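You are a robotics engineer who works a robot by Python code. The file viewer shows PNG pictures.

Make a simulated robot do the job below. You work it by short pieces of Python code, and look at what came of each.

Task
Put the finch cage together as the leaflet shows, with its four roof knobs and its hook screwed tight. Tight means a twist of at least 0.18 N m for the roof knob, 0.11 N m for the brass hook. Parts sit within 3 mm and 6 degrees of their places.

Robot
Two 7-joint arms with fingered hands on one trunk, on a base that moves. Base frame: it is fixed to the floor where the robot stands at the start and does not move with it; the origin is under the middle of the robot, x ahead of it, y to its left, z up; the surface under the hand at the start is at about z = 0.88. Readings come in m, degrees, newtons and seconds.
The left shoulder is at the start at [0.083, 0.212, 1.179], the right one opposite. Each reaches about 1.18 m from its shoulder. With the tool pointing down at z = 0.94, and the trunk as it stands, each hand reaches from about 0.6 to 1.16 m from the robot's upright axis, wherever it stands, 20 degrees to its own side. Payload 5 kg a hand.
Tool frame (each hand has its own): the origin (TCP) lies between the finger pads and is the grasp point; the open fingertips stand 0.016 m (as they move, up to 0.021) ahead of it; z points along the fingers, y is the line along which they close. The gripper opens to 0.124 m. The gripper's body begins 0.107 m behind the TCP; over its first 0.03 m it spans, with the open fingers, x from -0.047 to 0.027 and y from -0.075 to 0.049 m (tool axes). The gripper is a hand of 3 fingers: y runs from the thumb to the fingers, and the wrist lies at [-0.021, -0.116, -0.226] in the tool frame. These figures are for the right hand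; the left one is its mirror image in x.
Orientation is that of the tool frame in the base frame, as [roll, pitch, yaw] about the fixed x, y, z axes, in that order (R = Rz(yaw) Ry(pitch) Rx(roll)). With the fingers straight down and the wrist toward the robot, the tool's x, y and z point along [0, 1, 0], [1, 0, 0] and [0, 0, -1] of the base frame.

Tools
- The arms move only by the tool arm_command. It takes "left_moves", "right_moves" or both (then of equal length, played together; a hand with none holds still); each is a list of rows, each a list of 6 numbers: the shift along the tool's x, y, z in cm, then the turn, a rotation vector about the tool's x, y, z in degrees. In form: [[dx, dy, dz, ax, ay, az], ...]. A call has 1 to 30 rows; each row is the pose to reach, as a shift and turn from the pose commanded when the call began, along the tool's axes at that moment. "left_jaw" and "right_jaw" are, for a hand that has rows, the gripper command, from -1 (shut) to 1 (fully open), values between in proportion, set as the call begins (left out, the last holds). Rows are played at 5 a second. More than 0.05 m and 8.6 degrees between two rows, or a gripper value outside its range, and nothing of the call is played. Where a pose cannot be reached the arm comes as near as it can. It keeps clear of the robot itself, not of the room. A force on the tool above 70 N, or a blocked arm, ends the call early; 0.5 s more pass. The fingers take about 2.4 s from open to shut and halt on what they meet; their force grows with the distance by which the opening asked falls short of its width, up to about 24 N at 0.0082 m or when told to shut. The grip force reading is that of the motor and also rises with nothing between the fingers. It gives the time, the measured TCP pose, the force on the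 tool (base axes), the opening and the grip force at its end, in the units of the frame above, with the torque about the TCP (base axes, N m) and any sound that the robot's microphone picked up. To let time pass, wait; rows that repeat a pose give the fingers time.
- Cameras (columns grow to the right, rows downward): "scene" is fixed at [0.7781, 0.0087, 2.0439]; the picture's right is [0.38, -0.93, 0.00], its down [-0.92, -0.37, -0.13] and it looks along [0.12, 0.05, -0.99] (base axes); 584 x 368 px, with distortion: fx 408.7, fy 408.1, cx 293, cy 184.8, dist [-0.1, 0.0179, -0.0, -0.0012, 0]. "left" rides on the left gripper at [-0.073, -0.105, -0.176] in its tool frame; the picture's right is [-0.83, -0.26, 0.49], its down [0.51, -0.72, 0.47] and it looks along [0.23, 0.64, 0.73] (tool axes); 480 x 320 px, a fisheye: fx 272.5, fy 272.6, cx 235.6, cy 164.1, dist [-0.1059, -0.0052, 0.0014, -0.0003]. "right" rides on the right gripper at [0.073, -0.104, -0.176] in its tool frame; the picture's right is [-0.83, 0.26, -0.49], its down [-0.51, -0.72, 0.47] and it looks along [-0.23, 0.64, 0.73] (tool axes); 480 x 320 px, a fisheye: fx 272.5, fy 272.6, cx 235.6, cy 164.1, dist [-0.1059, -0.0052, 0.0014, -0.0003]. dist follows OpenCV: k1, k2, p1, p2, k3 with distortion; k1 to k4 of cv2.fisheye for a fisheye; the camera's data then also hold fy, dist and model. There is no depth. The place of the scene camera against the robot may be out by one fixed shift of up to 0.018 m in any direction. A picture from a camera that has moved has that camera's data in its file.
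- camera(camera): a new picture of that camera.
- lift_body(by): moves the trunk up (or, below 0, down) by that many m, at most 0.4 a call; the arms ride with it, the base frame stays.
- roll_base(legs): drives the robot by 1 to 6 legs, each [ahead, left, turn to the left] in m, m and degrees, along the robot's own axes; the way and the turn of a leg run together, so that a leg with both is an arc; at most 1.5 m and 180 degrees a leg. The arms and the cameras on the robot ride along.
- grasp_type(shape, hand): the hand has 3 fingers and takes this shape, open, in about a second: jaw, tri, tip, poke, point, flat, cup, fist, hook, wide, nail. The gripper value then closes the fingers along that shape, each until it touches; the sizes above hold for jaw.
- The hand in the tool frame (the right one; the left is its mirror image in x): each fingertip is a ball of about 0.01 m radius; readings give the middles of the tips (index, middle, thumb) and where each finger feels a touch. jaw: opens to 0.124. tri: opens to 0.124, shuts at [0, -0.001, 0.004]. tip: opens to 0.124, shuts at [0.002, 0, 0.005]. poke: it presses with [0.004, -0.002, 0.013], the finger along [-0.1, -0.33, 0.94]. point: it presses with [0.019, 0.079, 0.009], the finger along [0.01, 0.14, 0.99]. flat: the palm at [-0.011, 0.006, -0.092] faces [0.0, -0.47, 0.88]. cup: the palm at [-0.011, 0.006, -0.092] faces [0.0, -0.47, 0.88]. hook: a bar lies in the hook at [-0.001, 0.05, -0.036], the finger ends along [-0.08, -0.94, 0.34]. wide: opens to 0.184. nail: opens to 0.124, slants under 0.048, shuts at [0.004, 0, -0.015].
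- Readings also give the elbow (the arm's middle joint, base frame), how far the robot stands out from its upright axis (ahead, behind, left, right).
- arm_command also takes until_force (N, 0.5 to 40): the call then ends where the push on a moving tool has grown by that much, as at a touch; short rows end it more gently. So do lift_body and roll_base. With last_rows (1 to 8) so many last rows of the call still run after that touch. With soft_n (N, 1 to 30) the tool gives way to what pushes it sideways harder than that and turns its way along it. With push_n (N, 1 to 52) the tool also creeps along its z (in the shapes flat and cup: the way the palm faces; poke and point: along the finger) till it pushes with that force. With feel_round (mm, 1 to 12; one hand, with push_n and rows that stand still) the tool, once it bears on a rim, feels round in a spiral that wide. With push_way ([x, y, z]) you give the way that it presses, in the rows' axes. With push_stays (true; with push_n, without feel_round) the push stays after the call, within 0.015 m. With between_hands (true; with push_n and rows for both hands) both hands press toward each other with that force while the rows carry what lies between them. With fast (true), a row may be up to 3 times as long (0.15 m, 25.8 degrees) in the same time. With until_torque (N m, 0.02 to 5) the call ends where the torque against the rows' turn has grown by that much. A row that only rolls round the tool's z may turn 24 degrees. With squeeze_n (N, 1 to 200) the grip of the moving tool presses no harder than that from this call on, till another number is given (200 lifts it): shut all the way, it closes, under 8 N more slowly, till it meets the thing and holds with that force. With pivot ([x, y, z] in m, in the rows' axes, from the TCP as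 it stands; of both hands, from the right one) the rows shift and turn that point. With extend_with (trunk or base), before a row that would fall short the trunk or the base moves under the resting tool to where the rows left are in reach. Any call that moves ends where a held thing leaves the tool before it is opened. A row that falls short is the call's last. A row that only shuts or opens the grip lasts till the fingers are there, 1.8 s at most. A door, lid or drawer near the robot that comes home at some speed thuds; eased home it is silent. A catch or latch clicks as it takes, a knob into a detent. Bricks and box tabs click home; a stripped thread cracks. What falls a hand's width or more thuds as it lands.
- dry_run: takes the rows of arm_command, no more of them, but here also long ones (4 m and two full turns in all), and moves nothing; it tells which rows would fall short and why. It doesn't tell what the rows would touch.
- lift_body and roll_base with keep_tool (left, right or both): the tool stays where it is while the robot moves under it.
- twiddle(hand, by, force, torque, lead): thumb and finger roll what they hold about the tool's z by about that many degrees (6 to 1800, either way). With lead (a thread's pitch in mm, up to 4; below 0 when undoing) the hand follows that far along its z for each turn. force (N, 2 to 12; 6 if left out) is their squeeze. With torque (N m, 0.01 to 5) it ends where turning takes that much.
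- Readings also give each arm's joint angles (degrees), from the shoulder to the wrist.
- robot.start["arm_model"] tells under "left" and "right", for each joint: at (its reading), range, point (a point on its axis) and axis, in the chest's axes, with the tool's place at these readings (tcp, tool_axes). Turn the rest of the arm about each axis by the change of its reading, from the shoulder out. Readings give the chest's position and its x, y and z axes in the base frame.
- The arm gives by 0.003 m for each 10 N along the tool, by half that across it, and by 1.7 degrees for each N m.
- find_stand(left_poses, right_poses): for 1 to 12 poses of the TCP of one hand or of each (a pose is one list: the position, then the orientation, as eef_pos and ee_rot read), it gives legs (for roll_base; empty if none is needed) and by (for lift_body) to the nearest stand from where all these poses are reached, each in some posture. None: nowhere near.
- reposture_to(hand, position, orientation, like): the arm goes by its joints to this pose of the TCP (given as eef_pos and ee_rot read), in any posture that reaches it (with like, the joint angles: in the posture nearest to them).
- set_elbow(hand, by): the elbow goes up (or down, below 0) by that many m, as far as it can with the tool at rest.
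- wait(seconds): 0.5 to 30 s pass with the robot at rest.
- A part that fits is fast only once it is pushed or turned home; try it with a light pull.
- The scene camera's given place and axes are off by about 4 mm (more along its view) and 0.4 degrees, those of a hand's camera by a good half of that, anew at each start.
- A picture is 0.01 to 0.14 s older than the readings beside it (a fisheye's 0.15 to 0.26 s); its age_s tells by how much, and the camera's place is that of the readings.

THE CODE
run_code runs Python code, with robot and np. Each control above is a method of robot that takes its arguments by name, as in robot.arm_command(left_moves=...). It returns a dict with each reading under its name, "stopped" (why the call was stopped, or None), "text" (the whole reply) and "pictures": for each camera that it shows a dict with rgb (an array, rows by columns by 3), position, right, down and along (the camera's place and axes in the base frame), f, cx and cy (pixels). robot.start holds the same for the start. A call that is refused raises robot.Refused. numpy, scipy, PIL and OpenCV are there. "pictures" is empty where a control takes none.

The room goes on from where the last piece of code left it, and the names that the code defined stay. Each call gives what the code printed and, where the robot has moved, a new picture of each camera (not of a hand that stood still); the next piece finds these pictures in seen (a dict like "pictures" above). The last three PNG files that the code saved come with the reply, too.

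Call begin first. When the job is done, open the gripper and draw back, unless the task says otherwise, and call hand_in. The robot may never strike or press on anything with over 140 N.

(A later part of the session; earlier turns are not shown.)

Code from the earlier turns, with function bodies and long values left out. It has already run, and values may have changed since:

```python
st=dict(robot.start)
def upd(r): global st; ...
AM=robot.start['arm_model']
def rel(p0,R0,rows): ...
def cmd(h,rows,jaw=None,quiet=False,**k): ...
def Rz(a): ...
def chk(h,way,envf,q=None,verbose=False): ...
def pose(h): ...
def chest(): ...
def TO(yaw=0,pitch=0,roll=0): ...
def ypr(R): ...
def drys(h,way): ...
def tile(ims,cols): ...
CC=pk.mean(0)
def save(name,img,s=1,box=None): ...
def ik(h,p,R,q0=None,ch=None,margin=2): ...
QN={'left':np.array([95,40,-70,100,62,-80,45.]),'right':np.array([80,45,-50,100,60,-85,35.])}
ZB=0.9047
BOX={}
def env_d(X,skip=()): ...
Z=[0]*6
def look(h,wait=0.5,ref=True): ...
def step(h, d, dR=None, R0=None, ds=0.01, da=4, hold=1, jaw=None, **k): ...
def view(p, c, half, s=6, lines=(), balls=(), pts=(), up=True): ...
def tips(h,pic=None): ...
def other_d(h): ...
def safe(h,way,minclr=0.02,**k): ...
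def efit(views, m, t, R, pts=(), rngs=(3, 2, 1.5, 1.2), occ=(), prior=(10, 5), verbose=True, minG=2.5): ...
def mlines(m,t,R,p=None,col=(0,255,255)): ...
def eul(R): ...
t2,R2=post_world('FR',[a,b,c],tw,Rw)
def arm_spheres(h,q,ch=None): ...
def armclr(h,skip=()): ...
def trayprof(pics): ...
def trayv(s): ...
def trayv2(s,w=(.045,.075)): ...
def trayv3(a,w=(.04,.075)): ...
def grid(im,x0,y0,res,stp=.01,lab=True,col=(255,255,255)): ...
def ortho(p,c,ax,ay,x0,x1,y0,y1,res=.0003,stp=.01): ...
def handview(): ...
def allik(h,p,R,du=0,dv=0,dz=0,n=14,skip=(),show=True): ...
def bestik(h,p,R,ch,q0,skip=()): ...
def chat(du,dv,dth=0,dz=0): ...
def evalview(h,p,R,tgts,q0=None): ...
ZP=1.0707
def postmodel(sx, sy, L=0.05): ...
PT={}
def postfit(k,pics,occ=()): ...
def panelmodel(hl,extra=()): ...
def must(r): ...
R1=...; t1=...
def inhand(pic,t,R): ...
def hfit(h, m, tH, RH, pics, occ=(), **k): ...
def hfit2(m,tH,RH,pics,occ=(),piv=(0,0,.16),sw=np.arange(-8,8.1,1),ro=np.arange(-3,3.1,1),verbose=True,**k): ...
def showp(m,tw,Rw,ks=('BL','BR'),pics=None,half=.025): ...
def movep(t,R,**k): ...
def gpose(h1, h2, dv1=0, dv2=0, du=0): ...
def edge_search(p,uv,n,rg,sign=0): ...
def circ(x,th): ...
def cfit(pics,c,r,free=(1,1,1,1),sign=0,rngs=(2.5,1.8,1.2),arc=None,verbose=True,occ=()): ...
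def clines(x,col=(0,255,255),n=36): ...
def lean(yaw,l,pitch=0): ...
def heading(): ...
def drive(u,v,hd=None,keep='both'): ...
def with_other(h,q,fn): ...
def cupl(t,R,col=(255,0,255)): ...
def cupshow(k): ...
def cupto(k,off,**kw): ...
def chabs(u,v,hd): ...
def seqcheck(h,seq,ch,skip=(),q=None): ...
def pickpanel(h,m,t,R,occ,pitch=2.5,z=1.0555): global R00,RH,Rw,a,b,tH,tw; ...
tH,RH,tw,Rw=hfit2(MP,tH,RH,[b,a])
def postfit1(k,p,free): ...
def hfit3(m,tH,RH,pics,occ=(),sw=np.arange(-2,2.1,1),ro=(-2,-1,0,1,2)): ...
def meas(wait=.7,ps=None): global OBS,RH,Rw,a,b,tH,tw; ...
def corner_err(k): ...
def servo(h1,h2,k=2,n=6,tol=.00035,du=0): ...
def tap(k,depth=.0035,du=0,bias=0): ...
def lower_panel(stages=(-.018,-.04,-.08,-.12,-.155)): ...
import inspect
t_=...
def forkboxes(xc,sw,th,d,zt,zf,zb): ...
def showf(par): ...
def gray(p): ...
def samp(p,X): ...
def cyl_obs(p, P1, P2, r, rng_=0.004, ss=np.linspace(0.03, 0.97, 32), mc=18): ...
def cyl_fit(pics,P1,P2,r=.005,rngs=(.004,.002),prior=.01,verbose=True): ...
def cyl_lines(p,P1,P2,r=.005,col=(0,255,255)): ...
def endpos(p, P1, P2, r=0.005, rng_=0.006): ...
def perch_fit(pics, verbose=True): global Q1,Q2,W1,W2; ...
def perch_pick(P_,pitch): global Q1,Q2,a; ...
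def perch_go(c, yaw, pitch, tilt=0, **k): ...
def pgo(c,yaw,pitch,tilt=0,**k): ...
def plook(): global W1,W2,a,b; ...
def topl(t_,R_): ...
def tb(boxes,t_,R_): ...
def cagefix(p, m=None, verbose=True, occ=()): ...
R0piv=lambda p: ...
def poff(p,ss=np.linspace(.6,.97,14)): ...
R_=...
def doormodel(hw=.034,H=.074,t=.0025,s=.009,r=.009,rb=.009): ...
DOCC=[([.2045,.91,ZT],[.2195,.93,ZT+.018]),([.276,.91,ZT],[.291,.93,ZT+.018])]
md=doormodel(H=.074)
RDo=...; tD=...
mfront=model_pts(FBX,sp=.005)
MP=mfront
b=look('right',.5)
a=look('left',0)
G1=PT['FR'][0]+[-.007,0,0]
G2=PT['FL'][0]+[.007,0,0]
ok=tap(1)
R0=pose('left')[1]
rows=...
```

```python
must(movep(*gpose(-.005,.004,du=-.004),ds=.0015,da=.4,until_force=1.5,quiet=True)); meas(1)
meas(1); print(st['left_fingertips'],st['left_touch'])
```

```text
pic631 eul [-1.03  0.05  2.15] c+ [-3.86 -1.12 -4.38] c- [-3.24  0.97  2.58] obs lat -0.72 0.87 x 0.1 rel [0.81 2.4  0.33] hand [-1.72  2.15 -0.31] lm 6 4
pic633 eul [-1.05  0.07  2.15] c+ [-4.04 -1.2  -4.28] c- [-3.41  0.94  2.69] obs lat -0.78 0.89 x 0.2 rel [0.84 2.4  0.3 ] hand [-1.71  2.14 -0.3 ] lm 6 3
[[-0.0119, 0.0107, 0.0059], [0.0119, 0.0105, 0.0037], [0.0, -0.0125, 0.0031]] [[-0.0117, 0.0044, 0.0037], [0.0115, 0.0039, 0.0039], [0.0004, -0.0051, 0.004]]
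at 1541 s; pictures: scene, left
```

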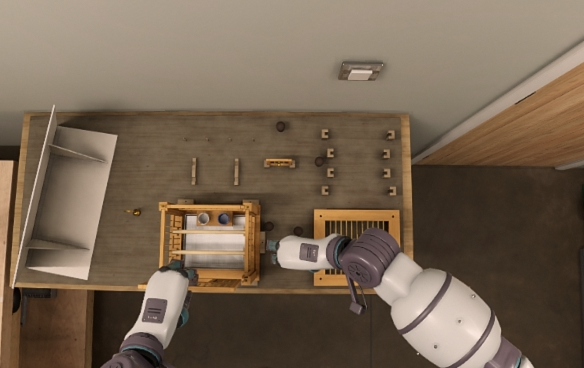

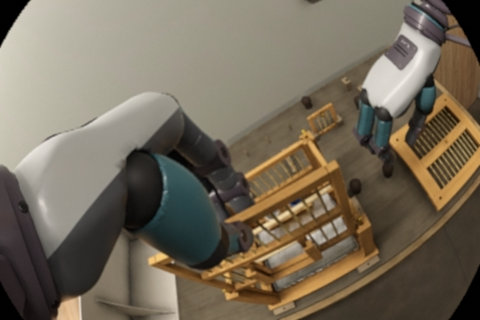

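```python
R0=pose('left')[1]
rows=[(np.array(d),Rz(y)@R0) for d,y in [((0,0,0),.3),((.0005,0,0),.5),((.0015,0,0),.5),((.0027,0,0),.5),((.0037,0,0),.5),((.0037,0,0),.5)]]
cmd('left',rel(np.zeros(3),R0,rows),until_force=1.5); meas()
save('v0.png',tile(showp(MP,tw,Rw,('FR','FL')),2))
```

```text
t=1542.4 stop=None l p=[0.0826 0.6183 1.2333] ypr=[-1.21  2.1  -0.3 ] F=[ 0.3 -0.6 -0.3] T=[-0.01 -0.01 -0.01] w=0.0042 g=18.0 left_touch: [[-0.0118, 0.0044, 0.0042], [0.0125, 0.0034, 0.0032], [0.0005, -0.0052, 0.0039]]
pic635 eul [-0.48  0.01  1.78] c+ [ 0.73 -0.32 -3.6 ] c- [ 1.29 -0.02  2.17] obs lat -0.14 0.33 x -0.5 rel [0.79 1.98 0.36] hand [-1.2   2.12 -0.25] lm 5 4
at 1543 s; pictures: scene, v0.png
```

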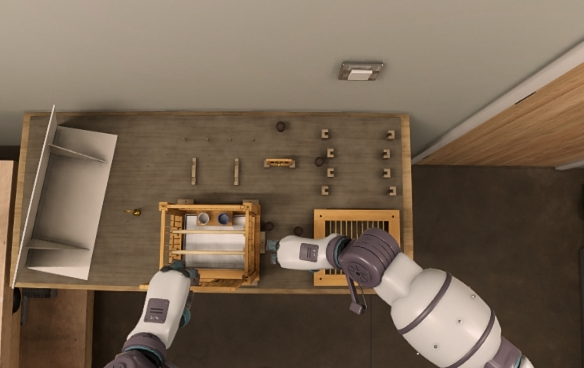

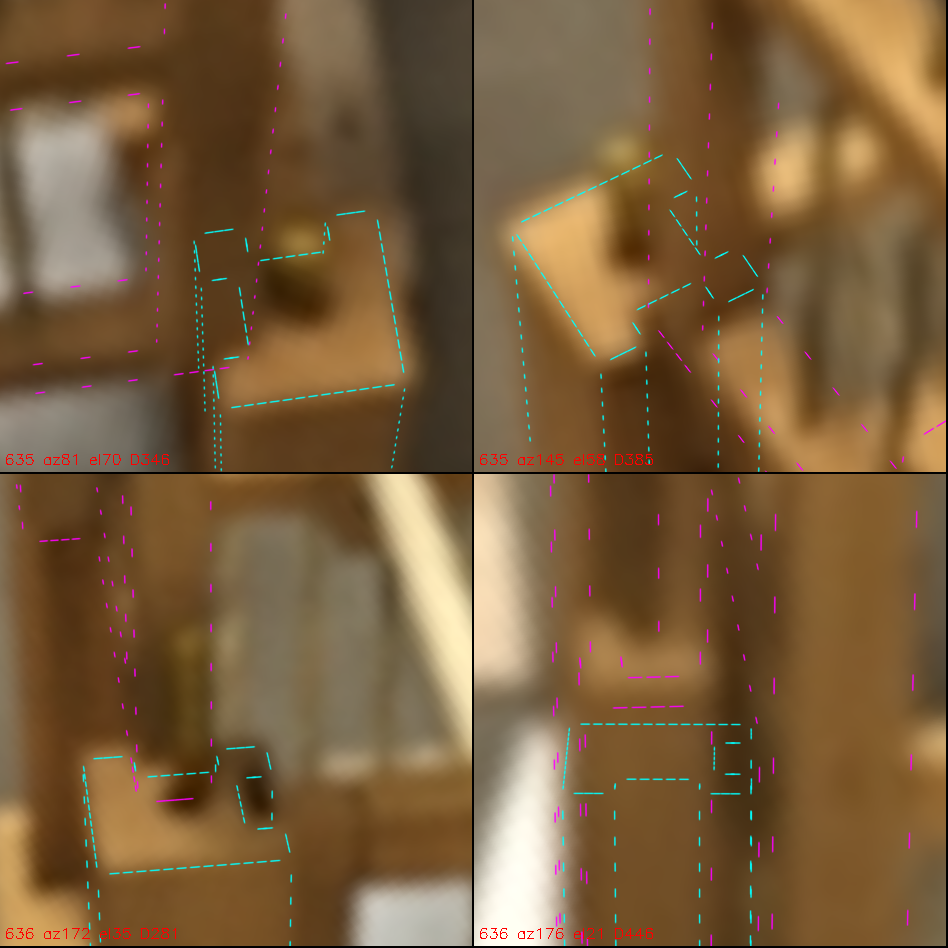

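```python
r=step('left',[-.0003,0,-.0065],ds=.0015,until_force=2); meas()
save('v0.png',tile(showp(MP,tw,Rw,('FR','FL')),2))
```

```text
t=1544.6 stop=None l p=[0.0833 0.6186 1.2261] ypr=[-1.21  2.1  -0.3 ] F=[ 0.1 -0.1 -0.9] T=[-0.02  0.03  0.01] w=0.0042 g=17.9 left_touch: [[-0.0118, 0.0041, 0.0037], [0.0126, 0.0033, 0.0038], [0.0004, -0.0053, 0.0041]]
pic637 eul [-0.47 -0.11  1.84] c+ [ 0.72 -0.54 -9.83] c- [ 1.29 -0.27 -3.85] obs lat -0.20 -0.05 x -0.4 rel [0.67 2.02 0.38] hand [-1.21  2.13 -0.23] lm 5 4
at 1545 s; pictures: scene, left, v0.png
```

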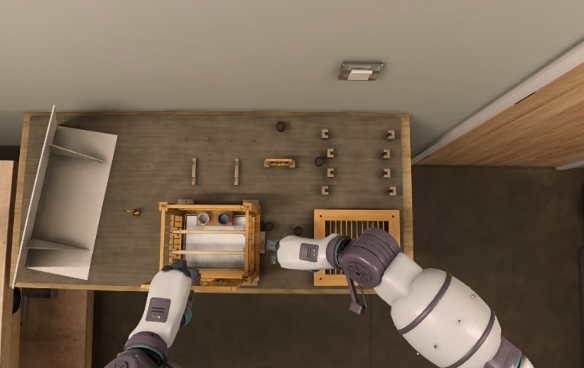

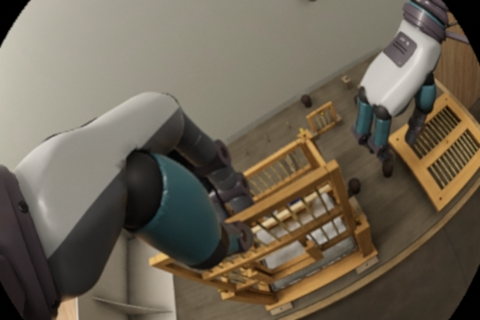

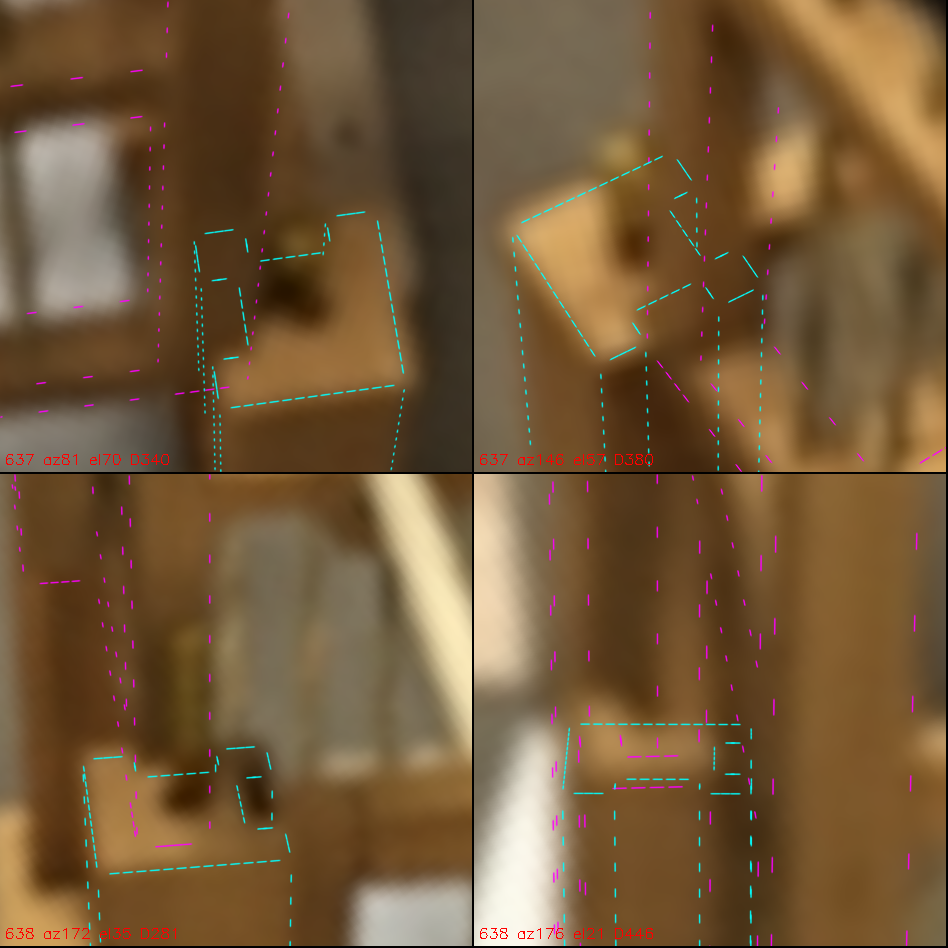

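```python
must(movep(*gpose(-.018,-.018,du=.0004),ds=.003,da=.5,until_force=2.5,quiet=True)); meas(.5)
r=movep(*gpose(-.045,-.045,du=.0004),ds=.004,da=.5,until_force=2.5); meas(.5)
if not r['stopped']:
    r=step('left',[0,0,-.055],ds=.004,until_force=3); meas(.5)
if not r['stopped']:
    r=step('left',[0,0,-.055],ds=.004,until_force=3); meas(.5)
```

```text
pic639 eul [-0.56 -0.11 -0.46] c+ [  0.99  -0.71 -17.62] c- [  1.47  -0.14 -19.12] obs lat -0.29 0.14 x -0.0 rel [0.65 1.51 0.19] hand [-1.05  2.17 -2.02] lm 5 4
t=1549.2 stop=None l p=[0.0785 0.6188 1.1882] ypr=[-1.14  2.1  -2.1 ] F=[ 0.6 -0.2 -0.4] T=[0.01 0.01 0.03] w=0.0035 g=18.2 left_touch: [[-0.0128, 0.0038, 0.0056], [0.0121, 0.0028, 0.0041], [0.0005, -0.0043, 0.0044]]
pic641 eul [-0.55 -0.25 -0.35] c+ [  1.36  -0.77 -44.67] c- [  1.84  -0.24 -45.8 ] obs lat -0.23 -0.01 x -0.1 rel [0.53 1.58 0.24] hand [-1.09  2.15 -1.98] lm 4 3
t=1552.8 stop=None l p=[0.0783 0.6183 1.1337] ypr=[-1.15  2.   -1.9 ] F=[ 0.   0.1 -0.5] T=[0.   0.01 0.02] w=0.0037 g=18.2 left_touch: [[-0.0127, 0.0045, 0.0037], [0.0124, 0.0024, 0.0032], [0.0, -0.0048, 0.0045]]
pic643 eul [-0.53 -0.24 -0.57] c+ [  1.38  -0.59 -98.57] c- [   1.87   -0.13 -100.42] obs lat 0.32 0.04 x -0.1 rel [0.54 1.32 0.25] hand [-1.08  2.14 -1.94] lm 3 3
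t=1556.5 stop=None l p=[0.0786 0.6175 1.0779] ypr=[-1.15  2.1  -2.  ] F=[ 0.3 -0.3  0.6] T=[-0.    0.02  0.  ] w=0.0037 g=17.6 left_touch: [[-0.0133, 0.0042, 0.0043], [0.0121, 0.0029, 0.0043], [-0.0004, -0.0052, 0.0047]]
pic645 eul [-0.55 -0.12 -0.58] c+ [   1.14   -0.69 -153.7 ] c- [   1.62   -0.17 -155.58] obs lat 0.32 0.15 x 0.2 rel [0.65 1.32 0.21] hand [-1.06  2.16 -1.95] lm 4 3
at 1557 s; pictures: scene, left
```

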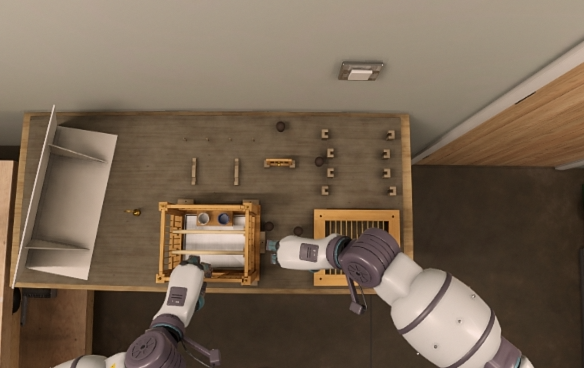

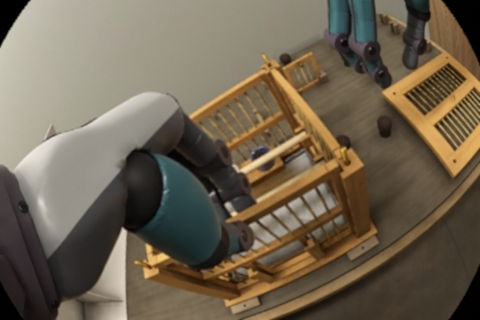

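```python
r=step('left',[0,0,-.016],ds=.0012,until_force=3); meas(.5)
assert r['stopped'] and tw[2]<ZB+.0015
cmd('left',[Z]*5,jaw=-.55)
must(step('left',[0,0,.06],ds=.008,until_force=3))
a=look('left'); b=look('right',0)
tFr=np.array([CC[0],CC[1]-.085,ZB])
t_,R_=efit([(a,None),(b,None)],mfront,tFr,np.eye(3),prior=(1,1,3,.5,.5,.5),verbose=True,rngs=(2,1.5,1.2)); print(t_-tFr,eul(R_))
save('v0.png',tile([view(a,tFr+[0,0,.09],(.13,.10),4,mlines(MP,tFr,np.eye(3),a,(255,0,255))),view(b,tFr+[0,0,.09],(.06,.12),5,mlines(MP,tFr,np.eye(3),b,(255,0,255)))],2))
BOX['pfront']=(np.array([-.0147,.6133,ZB]),np.array([.1713,.6213,ZP])); BOX['runners']=(np.array([CC[0]-.0405,.6043,ZB]),np.array([CC[0]+.0405,.6133,ZB+.064]))
```

```text
t=1559.8 stop=TOUCH row 11  l p=[0.0779 0.6182 1.0691] ypr=[-1.05  2.   -1.9 ] F=[0.8 0.1 0.8] T=[0.04 0.04 0.02] w=0.0038 g=18.3 left_touch: [[-0.0127, 0.0043, 0.0033], [0.0119, 0.0027, 0.0041], [0.0, -0.0045, 0.0049]]
pic647 eul [-0.34 -0.19  0.1 ] c+ [  -0.45   -0.16 -164.46] c- [   0.02   -0.32 -164.15] obs lat 0.30 -0.15 x 0.1 rel [0.62 1.99 0.46] hand [-1.09  2.11 -1.94] lm 3 3
Traceback (most recent call last):
  File "code274", line 2, in <module>
    assert r['stopped'] and tw[2]<ZB+.0015
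           ^^^^^^^^^^^^^^^^^^^^^^^^^^^^^^^
AssertionError
at 1560 s; pictures: scene, left
```

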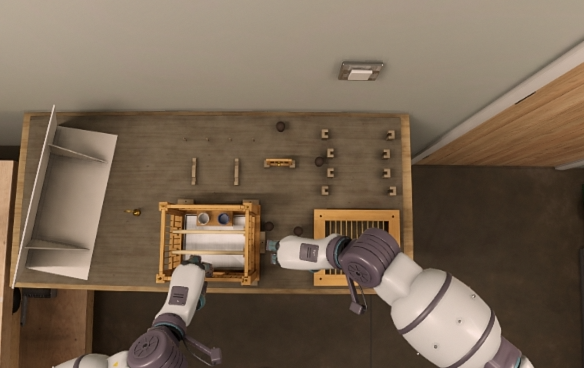

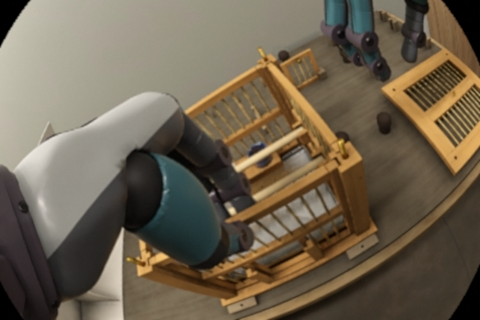

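```python
cmd('left',[Z]*5,jaw=-.55)
must(step('left',[0,0,.06],ds=.008,until_force=3))
a=look('left'); b=look('right',0)
tFr=np.array([CC[0],CC[1]-.085,ZB])
t_,R_=efit([(a,None),(b,None)],mfront,tFr,np.eye(3),prior=(1,1,3,.5,.5,.5),verbose=True,rngs=(2,1.5,1.2)); print(t_-tFr,eul(R_))
save('v0.png',tile([view(a,tFr+[0,0,.09],(.13,.10),4,mlines(MP,tFr,np.eye(3),a,(255,0,255))),view(b,tFr+[0,0,.09],(.06,.12),5,mlines(MP,tFr,np.eye(3),b,(255,0,255)))],2))
BOX['pfront']=(np.array([-.0147,.6133,ZB]),np.array([.1713,.6213,ZP])); BOX['runners']=(np.array([CC[0]-.0405,.6043,ZB]),np.array([CC[0]+.0405,.6133,ZB+.064]))
```

```text
t=1562.4 stop=None l p=[0.0775 0.6188 1.0693] ypr=[-0.76  2.2  -1.6 ] F=[ 0.8 -0.8  1.6] T=[ 0.03 -0.01 -0.01] w=0.0279 g=0.1 left_mean force: [-0.2, -0.24, -0.02] | right_mean force: [0.13, 0.06, -0.02]
t=1565.3 stop=None l p=[0.0791 0.6178 1.1286] ypr=[-0.76  2.2  -1.6 ] F=[ 0.2 -0.7 -0.5] T=[-0.03  0.01 -0.03] w=0.0279 g=0.2 
efit n [393, 284] med px 0.27 d [-0.91 -0.13 -0.06  0.07  0.11  0.04] sd [0.08 0.06 0.2  0.03 0.08 0.04]
[-0.001  -0.     -0.0001] [0.04 0.07 0.11]
at 1566 s; pictures: scene, left, v0.png
```

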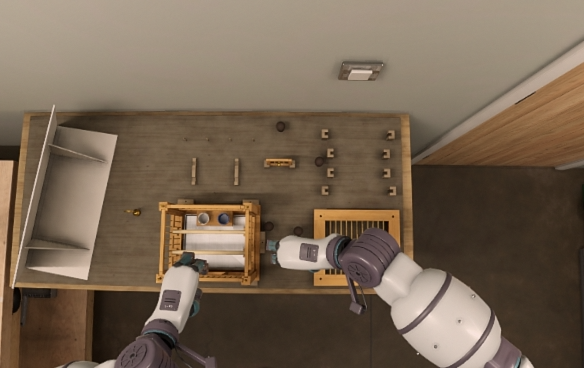

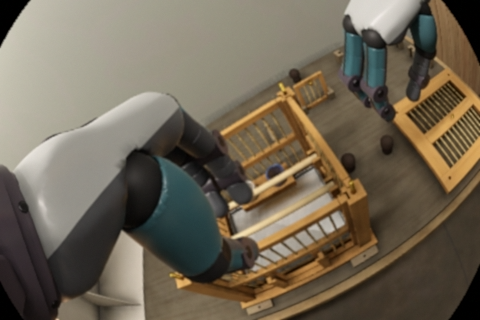

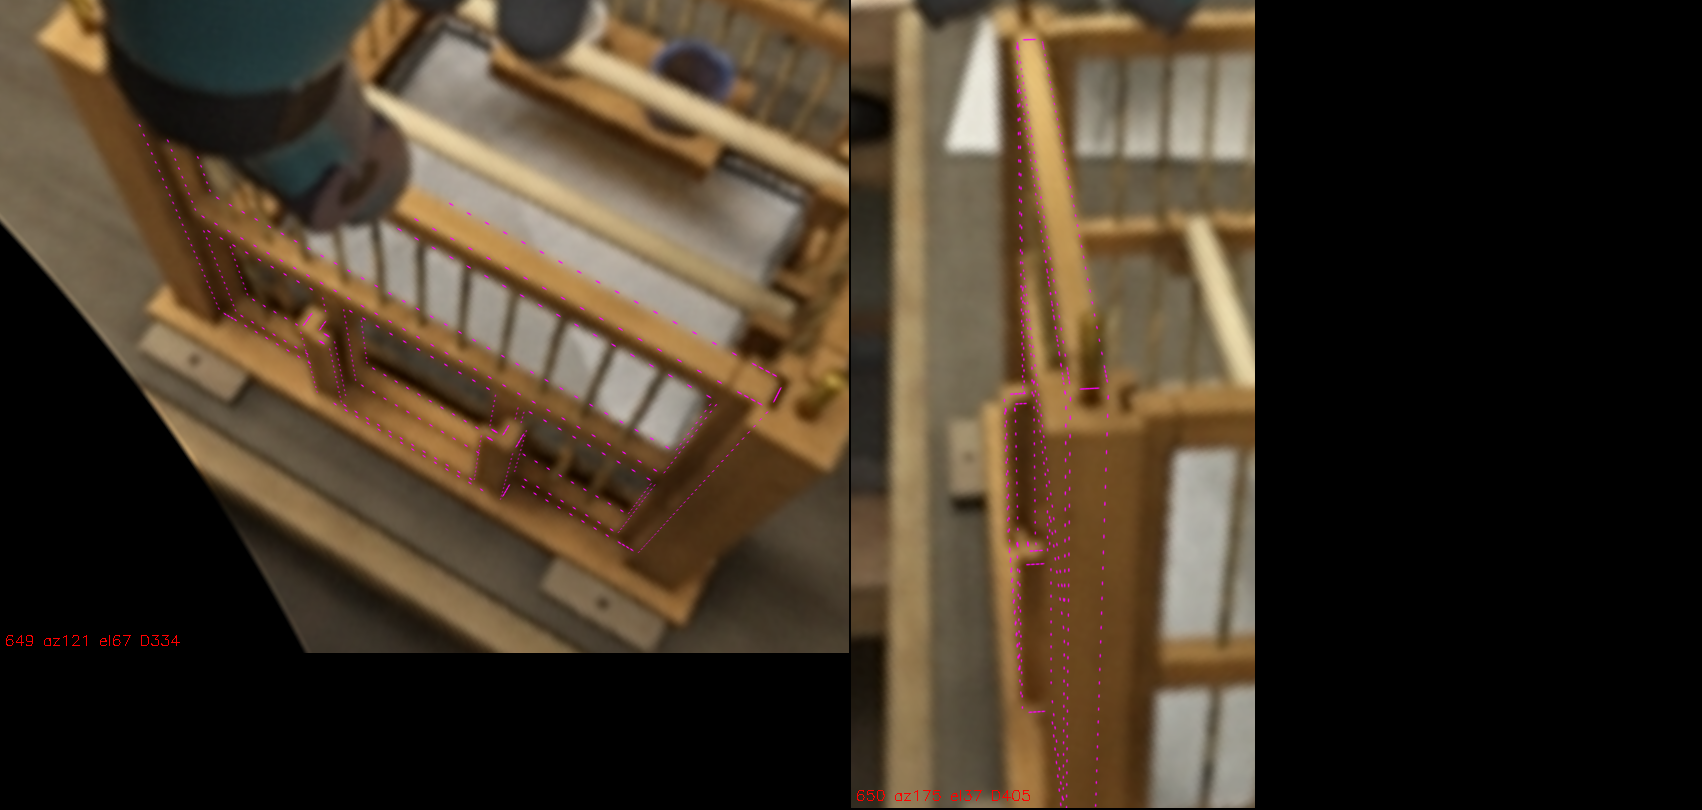

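```python
print(AM['right']['range'],QN, chest()[0],heading())
tFr=np.array([CC[0]-.001,CC[1]-.085,ZB])
def RU(phi,yaw=0): return Rz(yaw)@TO(180,-(90-phi))
print(RU(12).round(3))
```

```text
[[-66.0, 170.0], [-23.0, 147.0], [-147.0, 147.0], [2.0, 144.0], [-164.0, 164.0], [-115.0, 115.0], [-172.0, 172.0]] {'left': array([ 95.,  40., -70., 100.,  62., -80.,  45.]), 'right': array([ 80.,  45., -50., 100.,  60., -85.,  35.])} [ 0.2668 -0.0498  1.3745] 88.38
[[ 1.    -0.     0.   ]
 [-0.    -0.208  0.978]
 [ 0.    -0.978 -0.208]]
at 1566 s; pictures: none, as the robot has not moved
```

```python
KP=np.array([.2475,.9084,.962]); KPl=np.array([tFr[0],.5988,ZB+.14]); KPl2=np.array([tFr[0],.5988,ZB+.0755])
for du,dv in((0,0),(0,-.1),(-.12,-.05)):
    allik('right',KP,RU(12,6),du,dv,skip=('door',),n=20); allik('right',KPl2,RU(12,6),du,dv,skip=('pfront','runners'),n=20)
```

```text
right [0.248 0.908 0.962] [-174.  -78.    0.] 0 0 
    m35 [  75.   12.  -80.   63.   34.  -56. -125.] c0.015 
    m35 [  80.   12.  -90.   63.   40.  -52. -120.] c0.015 
    m35 [  77.   12.  -84.   63.   36.  -55. -123.] c0.015
right [0.077 0.599 0.98 ] [-174.  -78.    0.] 0 0 
    m30 [  80.    7. -100.  102.   28.  -85.  -85.] c0.028 
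    m29 [ 77.   7. -96. 102.  25. -86. -88.] c0.028 
    m28 [ 73.   7. -93. 102.  23. -87. -92.] c0.028
right [0.248 0.908 0.962] [-174.  -78.    0.] 0 -0.1 
    m19 [  84.   -4.  -96.   25.   63.  -38. -143.] c0.015 
    m19 [  81.   -4.  -84.   25.   53.  -41. -145.] c0.015 
    m19 [  82.   -4.  -89.   25.   57.  -40. -144.] c0.015
right [0.077 0.599 0.98 ] [-174.  -78.    0.] 0 -0.1 
    m29 [ 78.   6. -93.  88.  28. -77. -97.] c0.028 
    m29 [ 79.   6. -94.  88.  29. -76. -96.] c0.028 
    m29 [  71.    6.  -85.   88.   23.  -80. -103.] c0.028
right [0.248 0.908 0.962] [-174.  -78.    0.] -0.12 -0.05 
    m35 [  84.   18.  -94.   57. -129.   43.   50.] c0.015 
    m34 [  76.   17.  -77.   57.   42.  -49. -138.] c0.015 
    m33 [  92.   16. -114.   57.   61.  -35. -121.] c0.015
right [0.077 0.599 0.98 ] [-174.  -78.    0.] -0.12 -0.05 
    m37 [  91.   18. -110.  106.   32.  -72.  -82.] c0.028 
    m36 [ 77.  21. -95. 106.  26. -79. -94.] c0.028 
    m35 [ 74.  21. -91. 106.  24. -80. -97.] c0.028
at 1566 s; pictures: none, as the robot has not moved
```

```python
wayD=[((.36,.70,1.13),TO(110,-15)),((.36,.76,1.12),TO(150,-45)),((.30,.83,1.07),RU(20,8)),((.2505,.865,.978),RU(15,4))]
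print(chk('right',[(np.array(x),y) for x,y in wayD],other_d('right'))); print(drys('right',wayD))
TG2=[KP,KP+[0,.0115,-.06]]
evalview('left',(.10,.93,1.0),TO(0,-10),TG2); evalview('left',(.10,.95,1.0),TO(-40,0),TG2); evalview('left',(.11,.97,.99),TO(-60,10),TG2)
TG3=[(tFr[0]-.035,.61,ZB+.064),(tFr[0]+.035,.61,ZB+.064),KPl]
evalview('left',(-.10,.66,1.0),TO(-85,5),TG3); evalview('left',(-.09,.64,1.0),TO(-70,15),TG3); evalview('left',(-.085,.66,.99),TO(-75,10),TG3)
```

```text
((np.float64(0.018), 5), np.float64(0.0), array([  96.,   12., -115.,   73.,   54.,  -48., -102.]))
['every row is in reach', 'right fingertips at the last pose, as now bent (base frame): [[0.899, 0.068, 0.954], [0.889, 0.09, 0.955], [0.905, 0.084, 1.002]]']
left [0.1  0.93 1.  ] [ -0. -10.   0.] [ 88.  20. -84.  40.  70. -60.  26.] e0 clr 0.069@5 px[399. 164.] az34 el69 d0.246 px[388. 174.] az40 el72 d0.305
left [0.1  0.95 1.  ] [-40.   0.   0.] [ 87.  18. -78.  27.  99. -52. -38.] e0 clr 0.067@5 px[350. 111.] az28 el50 d0.279 px[350. 141.] az31 el56 d0.330
left [0.11 0.97 0.99] [-60.  10.   0.] [ 84.  15. -70.  19. 115. -59. -72.] e34 clr 0.04@14 px[329. 111.] az18 el39 d0.291 px[335. 148.] az20 el47 d0.335
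left [-0.1   0.66  1.  ] [-85.   5.   0.] [ 80.  60. -81.  76. 124. -68. -79.] e0 clr 0.012@14 px[266. 111.] az8 el38 d0.323 px[254.  82.] az6 el31 d0.381 px[236.  47.] az4 el23 d0.314
left [-0.09  0.64  1.  ] [-70.  15.   0.] [ 74.  68. -79.  86. 133. -51. -74.] e0 clr 0.005@10 px[289. 131.] az20 el34 d0.313 px[290.  99.] az16 el28 d0.370 px[267.  61.] az16 el19 d0.306
left [-0.085  0.66   0.99 ] [-75.  10.  -0.] [ 77.  63. -80.  81. 128. -58. -74.] e0 clr 0.005@3 px[288. 116.] az13 el36 d0.300 px[282.  84.] az10 el29 d0.358 px[262.  44.] az9 el20 d0.293
at 1566 s; pictures: scene
```

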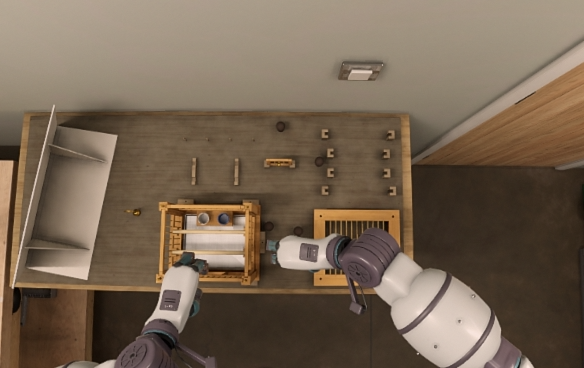

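```python
must(safe('left',[((.08,.70,1.16),TO(-5,0)),((.085,.93,1.15),TO(-35,0)),((.09,.95,1.01),TO(-42,0))],quiet=True))
cmd('right',[Z]*3,jaw=-.76,quiet=True); print(st['right_gripper_width'],st['right_fingertips'])
must(safe('right',wayD[:3],ds=.03,da=6))
q,_,_=ik('right',KP,RU(15,4)); X_,r_=arm_spheres('right',q); print((env_d(X_,skip=('door',))-r_).round(3)); print(X_[:12].round(3))
```

```text
0.0152 [[0.0116, 0.0173, 0.0045], [-0.0119, 0.0176, 0.0051], [-0.0009, -0.0192, 0.0036]]
t=1575.7 stop=None r p=[0.3001 0.8287 1.0698] ypr=[-171.92  -69.8    -0.  ] F=[-0.7 -0.5  0.5] T=[ 0.01 -0.04 -0.01] w=0.0151 g=0.1 
   clr plan (np.float64(0.079), 3) now (np.float64(0.09), 5) q [104.9, 22.0, -112.8, 85.7, 65.2, -52.8, -112.7]
[0.04  0.04  0.076 0.021 0.082 0.027 0.027 0.022 0.046 0.013 0.026 0.131 0.082 0.094 0.097 0.115 0.149 0.201 0.272 0.32  0.352 0.405 0.469 0.54
 0.615 0.694]
[[0.259 0.909 0.944]
 [0.236 0.908 0.944]
 [0.246 0.917 0.98 ]
 [0.25  0.866 0.938]
 [0.25  0.877 0.999]
 [0.25  0.823 0.954]
 [0.251 0.802 0.99 ]
 [0.246 0.783 1.037]
 [0.253 0.835 1.034]
 [0.237 0.762 1.078]
 [0.24  0.719 1.133]
 [0.334 0.764 1.118]]
at 1576 s; pictures: scene, right, left
```

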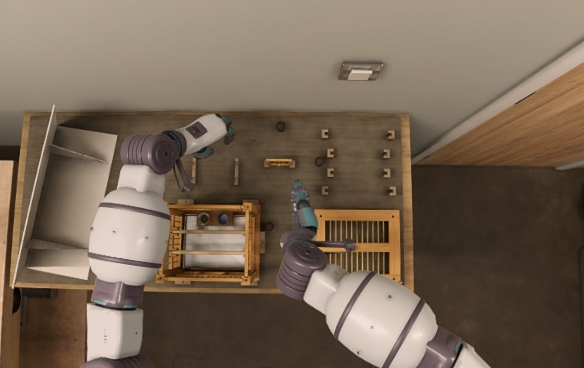

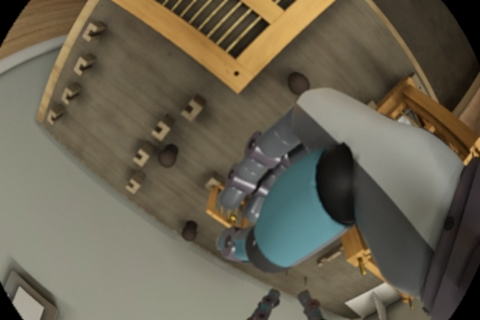

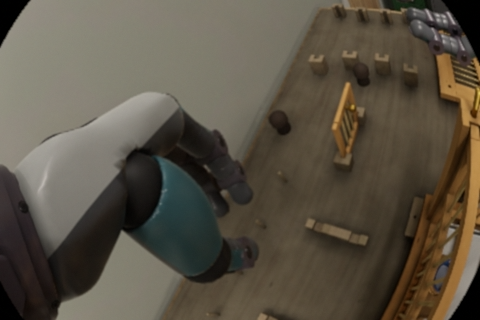

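```python
KH=np.array([0,.002,.004]); RG=RU(15,5); KL=np.array([0,-.0115,.0695])
tgt=KP-RG@KH
must(safe('right',[(tgt+[.006,-.035,.035],RG),(tgt+[.002,-.022,.003],RG)],ds=.012,da=3,minclr=.008,until_force=3))
b=look('right'); a=look('left',0); print(b['p']-tgt,b['nlm'],a['nlm'],armclr('right'))
t1,R1=efit([(b,None)],md,tD,RDo,free=(1,1,1,0,0,0),prior=(1,1,1),occ=DOCC); t2,R2=efit([(a,None)],md,tD,RDo,free=(1,1,1,0,0,0),prior=(1,1,1),occ=DOCC); print(t1-tD,t2-tD)
save('v0.png',tile([view(b,KP+[0,0,-.01],(.05,.05),6,mlines(md,t1,R1,b),tips('right',b)+[(t1+R1@KL,.005)]),view(a,KP+[0,-.01,-.01],(.05,.05),8,mlines(md,t2,R2,a),tips('right',b)+[(t2+R2@KL,.005)])],2))
```

```text
t=1581.3 stop=None r p=[0.2477 0.8827 0.9689] ypr=[-175.59  -75.4    -0.79] F=[ 1.3 -1.  -0.2] T=[-0.    0.02  0.01] w=0.0151 g=0.0 
   clr plan (np.float64(0.01), 0) now (np.float64(0.01), 0) q [95.0, 10.9, -115.0, 68.3, 54.9, -45.7, -105.4]
[ 0.0005 -0.0216  0.0027] 1 1 (np.float64(0.021), 5)
Traceback (most recent call last):
  File "code280", line 5, in <module>
    t1,R1=efit([(b,None)],md,tD,RDo,free=(1,1,1,0,0,0),prior=(1,1,1),occ=DOCC); t2,R2=efit([(a,None)],md,tD,RDo,free=(1,1,1,0,0,0),prior=(1,1,1),occ=DOCC); print(t1-tD,t2-tD)
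          ~~~~^^^^^^^^^^^^^^^^^^^^^^^^^^^^^^^^^^^^^^^^^^^^^^^^^^^^^^^^^^^^^^^^
ValueError: operands could not be broadcast together with shapes (6,) (3,)
at 1582 s; pictures: scene, right
```

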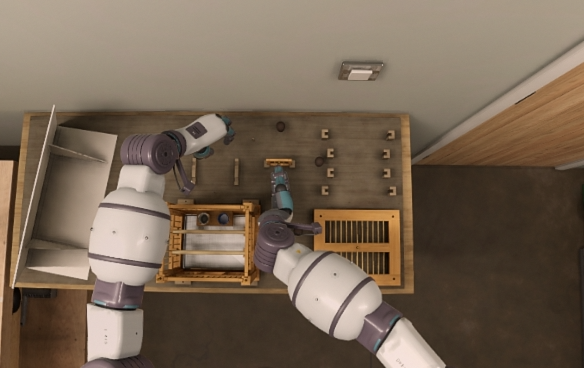

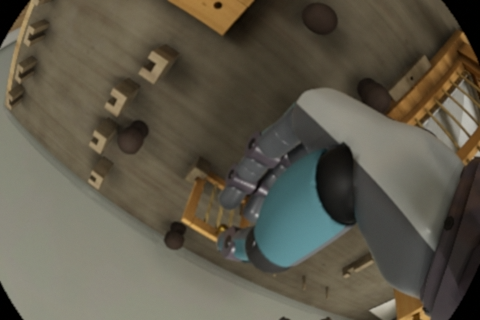

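```python
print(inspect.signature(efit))
t1,R1=efit([(b,None)],md,tD,RDo,free=(1,1,1,0,0,0),prior=(1,1),occ=DOCC); t2,R2=efit([(a,None)],md,tD,RDo,free=(1,1,1,0,0,0),prior=(1,1),occ=DOCC); print(t1-tD,t2-tD)
save('v0.png',tile([view(b,KP+[0,0,-.01],(.05,.05),6,mlines(md,t1,R1,b),tips('right',b)+[(t1+R1@KL,.005)]),view(a,KP+[0,-.01,-.01],(.05,.05),8,mlines(md,t2,R2,a),tips('right',b)+[(t2+R2@KL,.005)])],2))
```

```text
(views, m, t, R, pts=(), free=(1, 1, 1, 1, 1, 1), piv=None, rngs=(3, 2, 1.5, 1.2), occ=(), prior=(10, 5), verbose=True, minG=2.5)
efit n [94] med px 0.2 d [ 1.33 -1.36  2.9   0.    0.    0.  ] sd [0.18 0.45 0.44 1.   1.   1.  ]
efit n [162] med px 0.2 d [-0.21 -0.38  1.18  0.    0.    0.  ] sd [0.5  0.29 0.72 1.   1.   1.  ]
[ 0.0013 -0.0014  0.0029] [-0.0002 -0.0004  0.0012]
at 1582 s; pictures: v0.png
```

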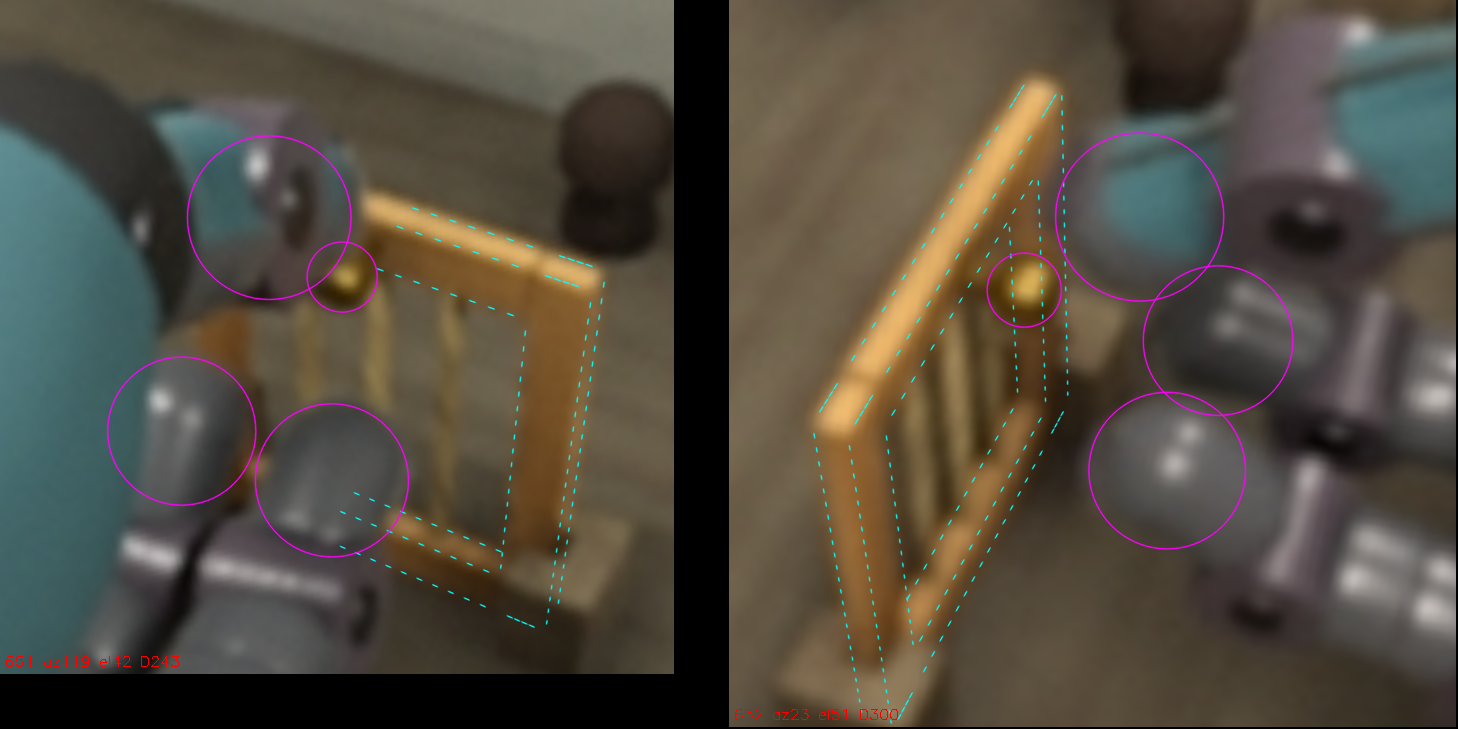

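```python
tD2,_=efit([(b,None),(a,None)],md,tD,RDo,free=(1,1,1,0,0,0),prior=(.5,1),occ=DOCC); KP=tD2+RDo@KL; print(KP)
KP[2]=.9625; tgt=KP-RG@KH
r=step('right',tgt-b['p'],RG@b['R'].T,b['R'],ds=.002,until_force=1.2)
b=look('right'); a=look('left',0); print(b['p']-tgt,ypr(b['R']),armclr('right',('door',)),st.get('right_touch'))
t1,R1=efit([(b,None),(a,None)],md,tD,RDo,free=(1,1,1,1,0,1),prior=(.5,1),occ=DOCC); print(t1-tD,eul(R1),'knob in hand',b['R'].T@(t1+R1@KL-b['p']))
save('v0.png',tile([view(b,KP+[0,0,-.01],(.045,.045),7,mlines(md,t1,R1,b),tips('right',b)+[(t1+R1@KL,.005)]),view(a,KP+[0,0,-.01],(.04,.045),10,mlines(md,t1,R1,a),tips('right',b)+[(t1+R1@KL,.005)])],2))
```

```text
efit n [91, 154] med px 0.21 d [ 0.6  -0.41  1.74  0.    0.    0.  ] sd [0.08 0.07 0.13 1.   1.   1.  ]
[0.2481 0.9083 0.9638]
t=1585.0 stop=None r p=[0.2502 0.9036 0.9668] ypr=[-174.19  -74.7     0.76] F=[-0.  -0.3 -0.3] T=[-0.04  0.01  0.  ] w=0.0151 g=0.0 
[ 0.0022 -0.0001  0.0005] [-173.81  -74.75    1.14] (np.float64(0.02), 9) [[0.0114, 0.0013, 0.0054], [-0.0134, 0.0023, 0.0043], [0.0006, -0.0057, 0.0045]]
efit n [55, 133] med px 0.2 d [-0.32 -0.57  3.01  0.08  0.    0.45] sd [0.08 0.09 0.18 0.12 1.   0.16]
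[-0.0003 -0.0005  0.003 ] [ 0.59 -0.14 -0.  ] knob in hand [-0.003  -0.0001  0.0036]
at 1586 s; pictures: scene, right, v0.png
```

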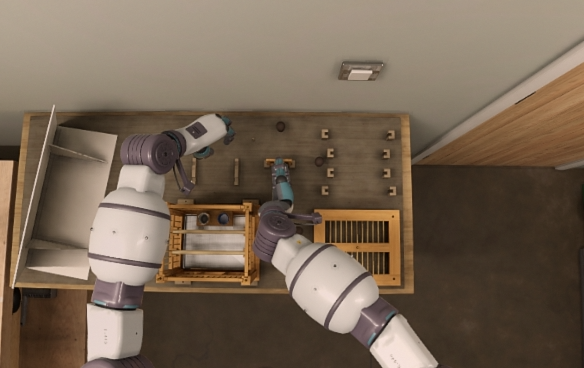

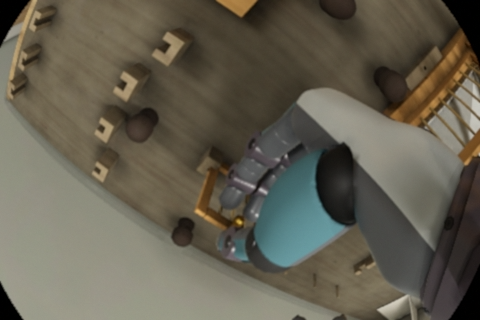

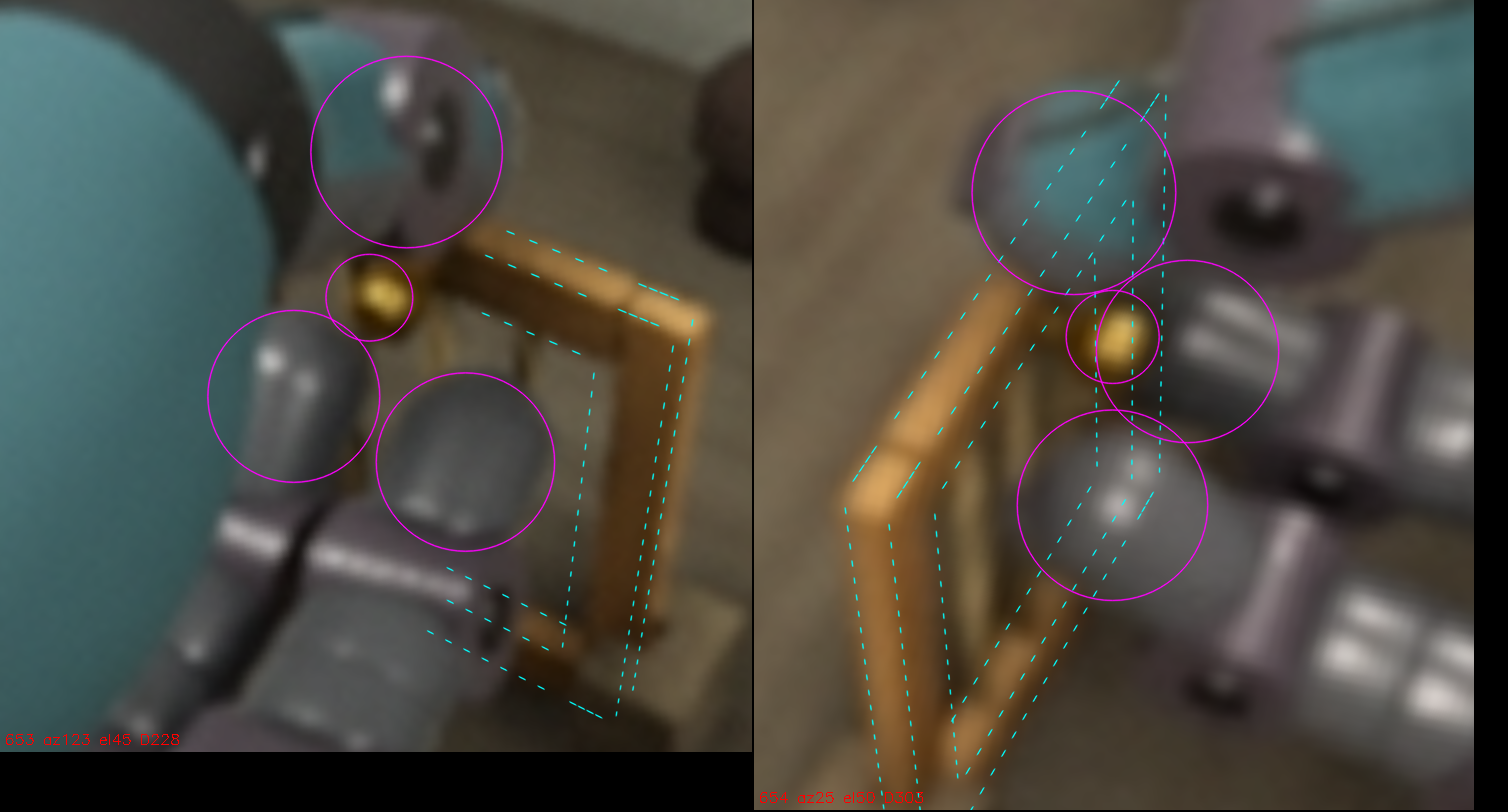

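```python
r=step('right',[-.0014,.0009,0],ds=.001,until_force=1.2)
r=cmd('right',[Z]*7,jaw=-1,squeeze_n=6)
def touches(h,n=3):
    T_=[];F_=[]
    for i in range(n):
        upd(robot.arm_command(**{h+'_moves':[Z]})); 
        if all(isinstance(x,list) for x in st[h+'_touch']): T_.append(st[h+'_touch'])
        F_.append(st[h+'_fingertips'])
    return (np.mean(T_,0)*1000).round(1) if T_ else st[h+'_touch'],(np.mean(F_,0)*1000).round(1)
T_,F_=touches('right'); print(T_,F_)
b=look('right'); a=look('left',0)
t1,R1=efit([(a,None)],md,tD,RDo,free=(0,1,0,1,0,1),prior=(1,2),occ=DOCC); print(t1-tD,eul(R1))
save('v0.png',tile([view(b,KP+[0,0,-.01],(.045,.045),7,mlines(md,t1,R1,b),tips('right',b)),view(a,KP+[0,0,-.01],(.04,.045),10,mlines(md,t1,R1,a),tips('right',b))],2))
```

```text
t=1586.3 stop=None r p=[0.2472 0.9061 0.9683] ypr=[-174.29  -74.6     0.75] F=[-0.2 -0.2 -0.1] T=[0.   0.03 0.  ] w=0.0151 g=0.0 
t=1588.7 stop=None r p=[0.2477 0.9043 0.9684] ypr=[-174.29  -74.7     0.76] F=[0.2 0.6 2.5] T=[-0.   -0.01  0.02] w=0.0001 g=6.1 left_mean force: [-0.21, 0.07, 0.01] | right_mean force: [0.0, -0.05, 1.54] | right_touch: [[0.0044, 0.0065, 0.0064], [-0.0038, 0.0046, 0.0038], [0.0004, -0.0007, 0.0058]]
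[[ 4.6  5.7  6. ]
 [-4.   4.9  4.1]
 [-0.1 -1.1  5.6]] [[ 11.9   7.6   4.7]
 [-12.1   7.9   4.3]
 [  0.1  -9.7   4.6]]
efit n [139] med px 0.27 d [ 0.   -0.43 -0.    0.25  0.   -0.1 ] sd [1.   0.07 1.   0.12 2.   0.13]
[-0.     -0.0003 -0.    ] [ 0.04  0.03 -0.  ]
at 1590 s; pictures: scene, right, v0.png
```

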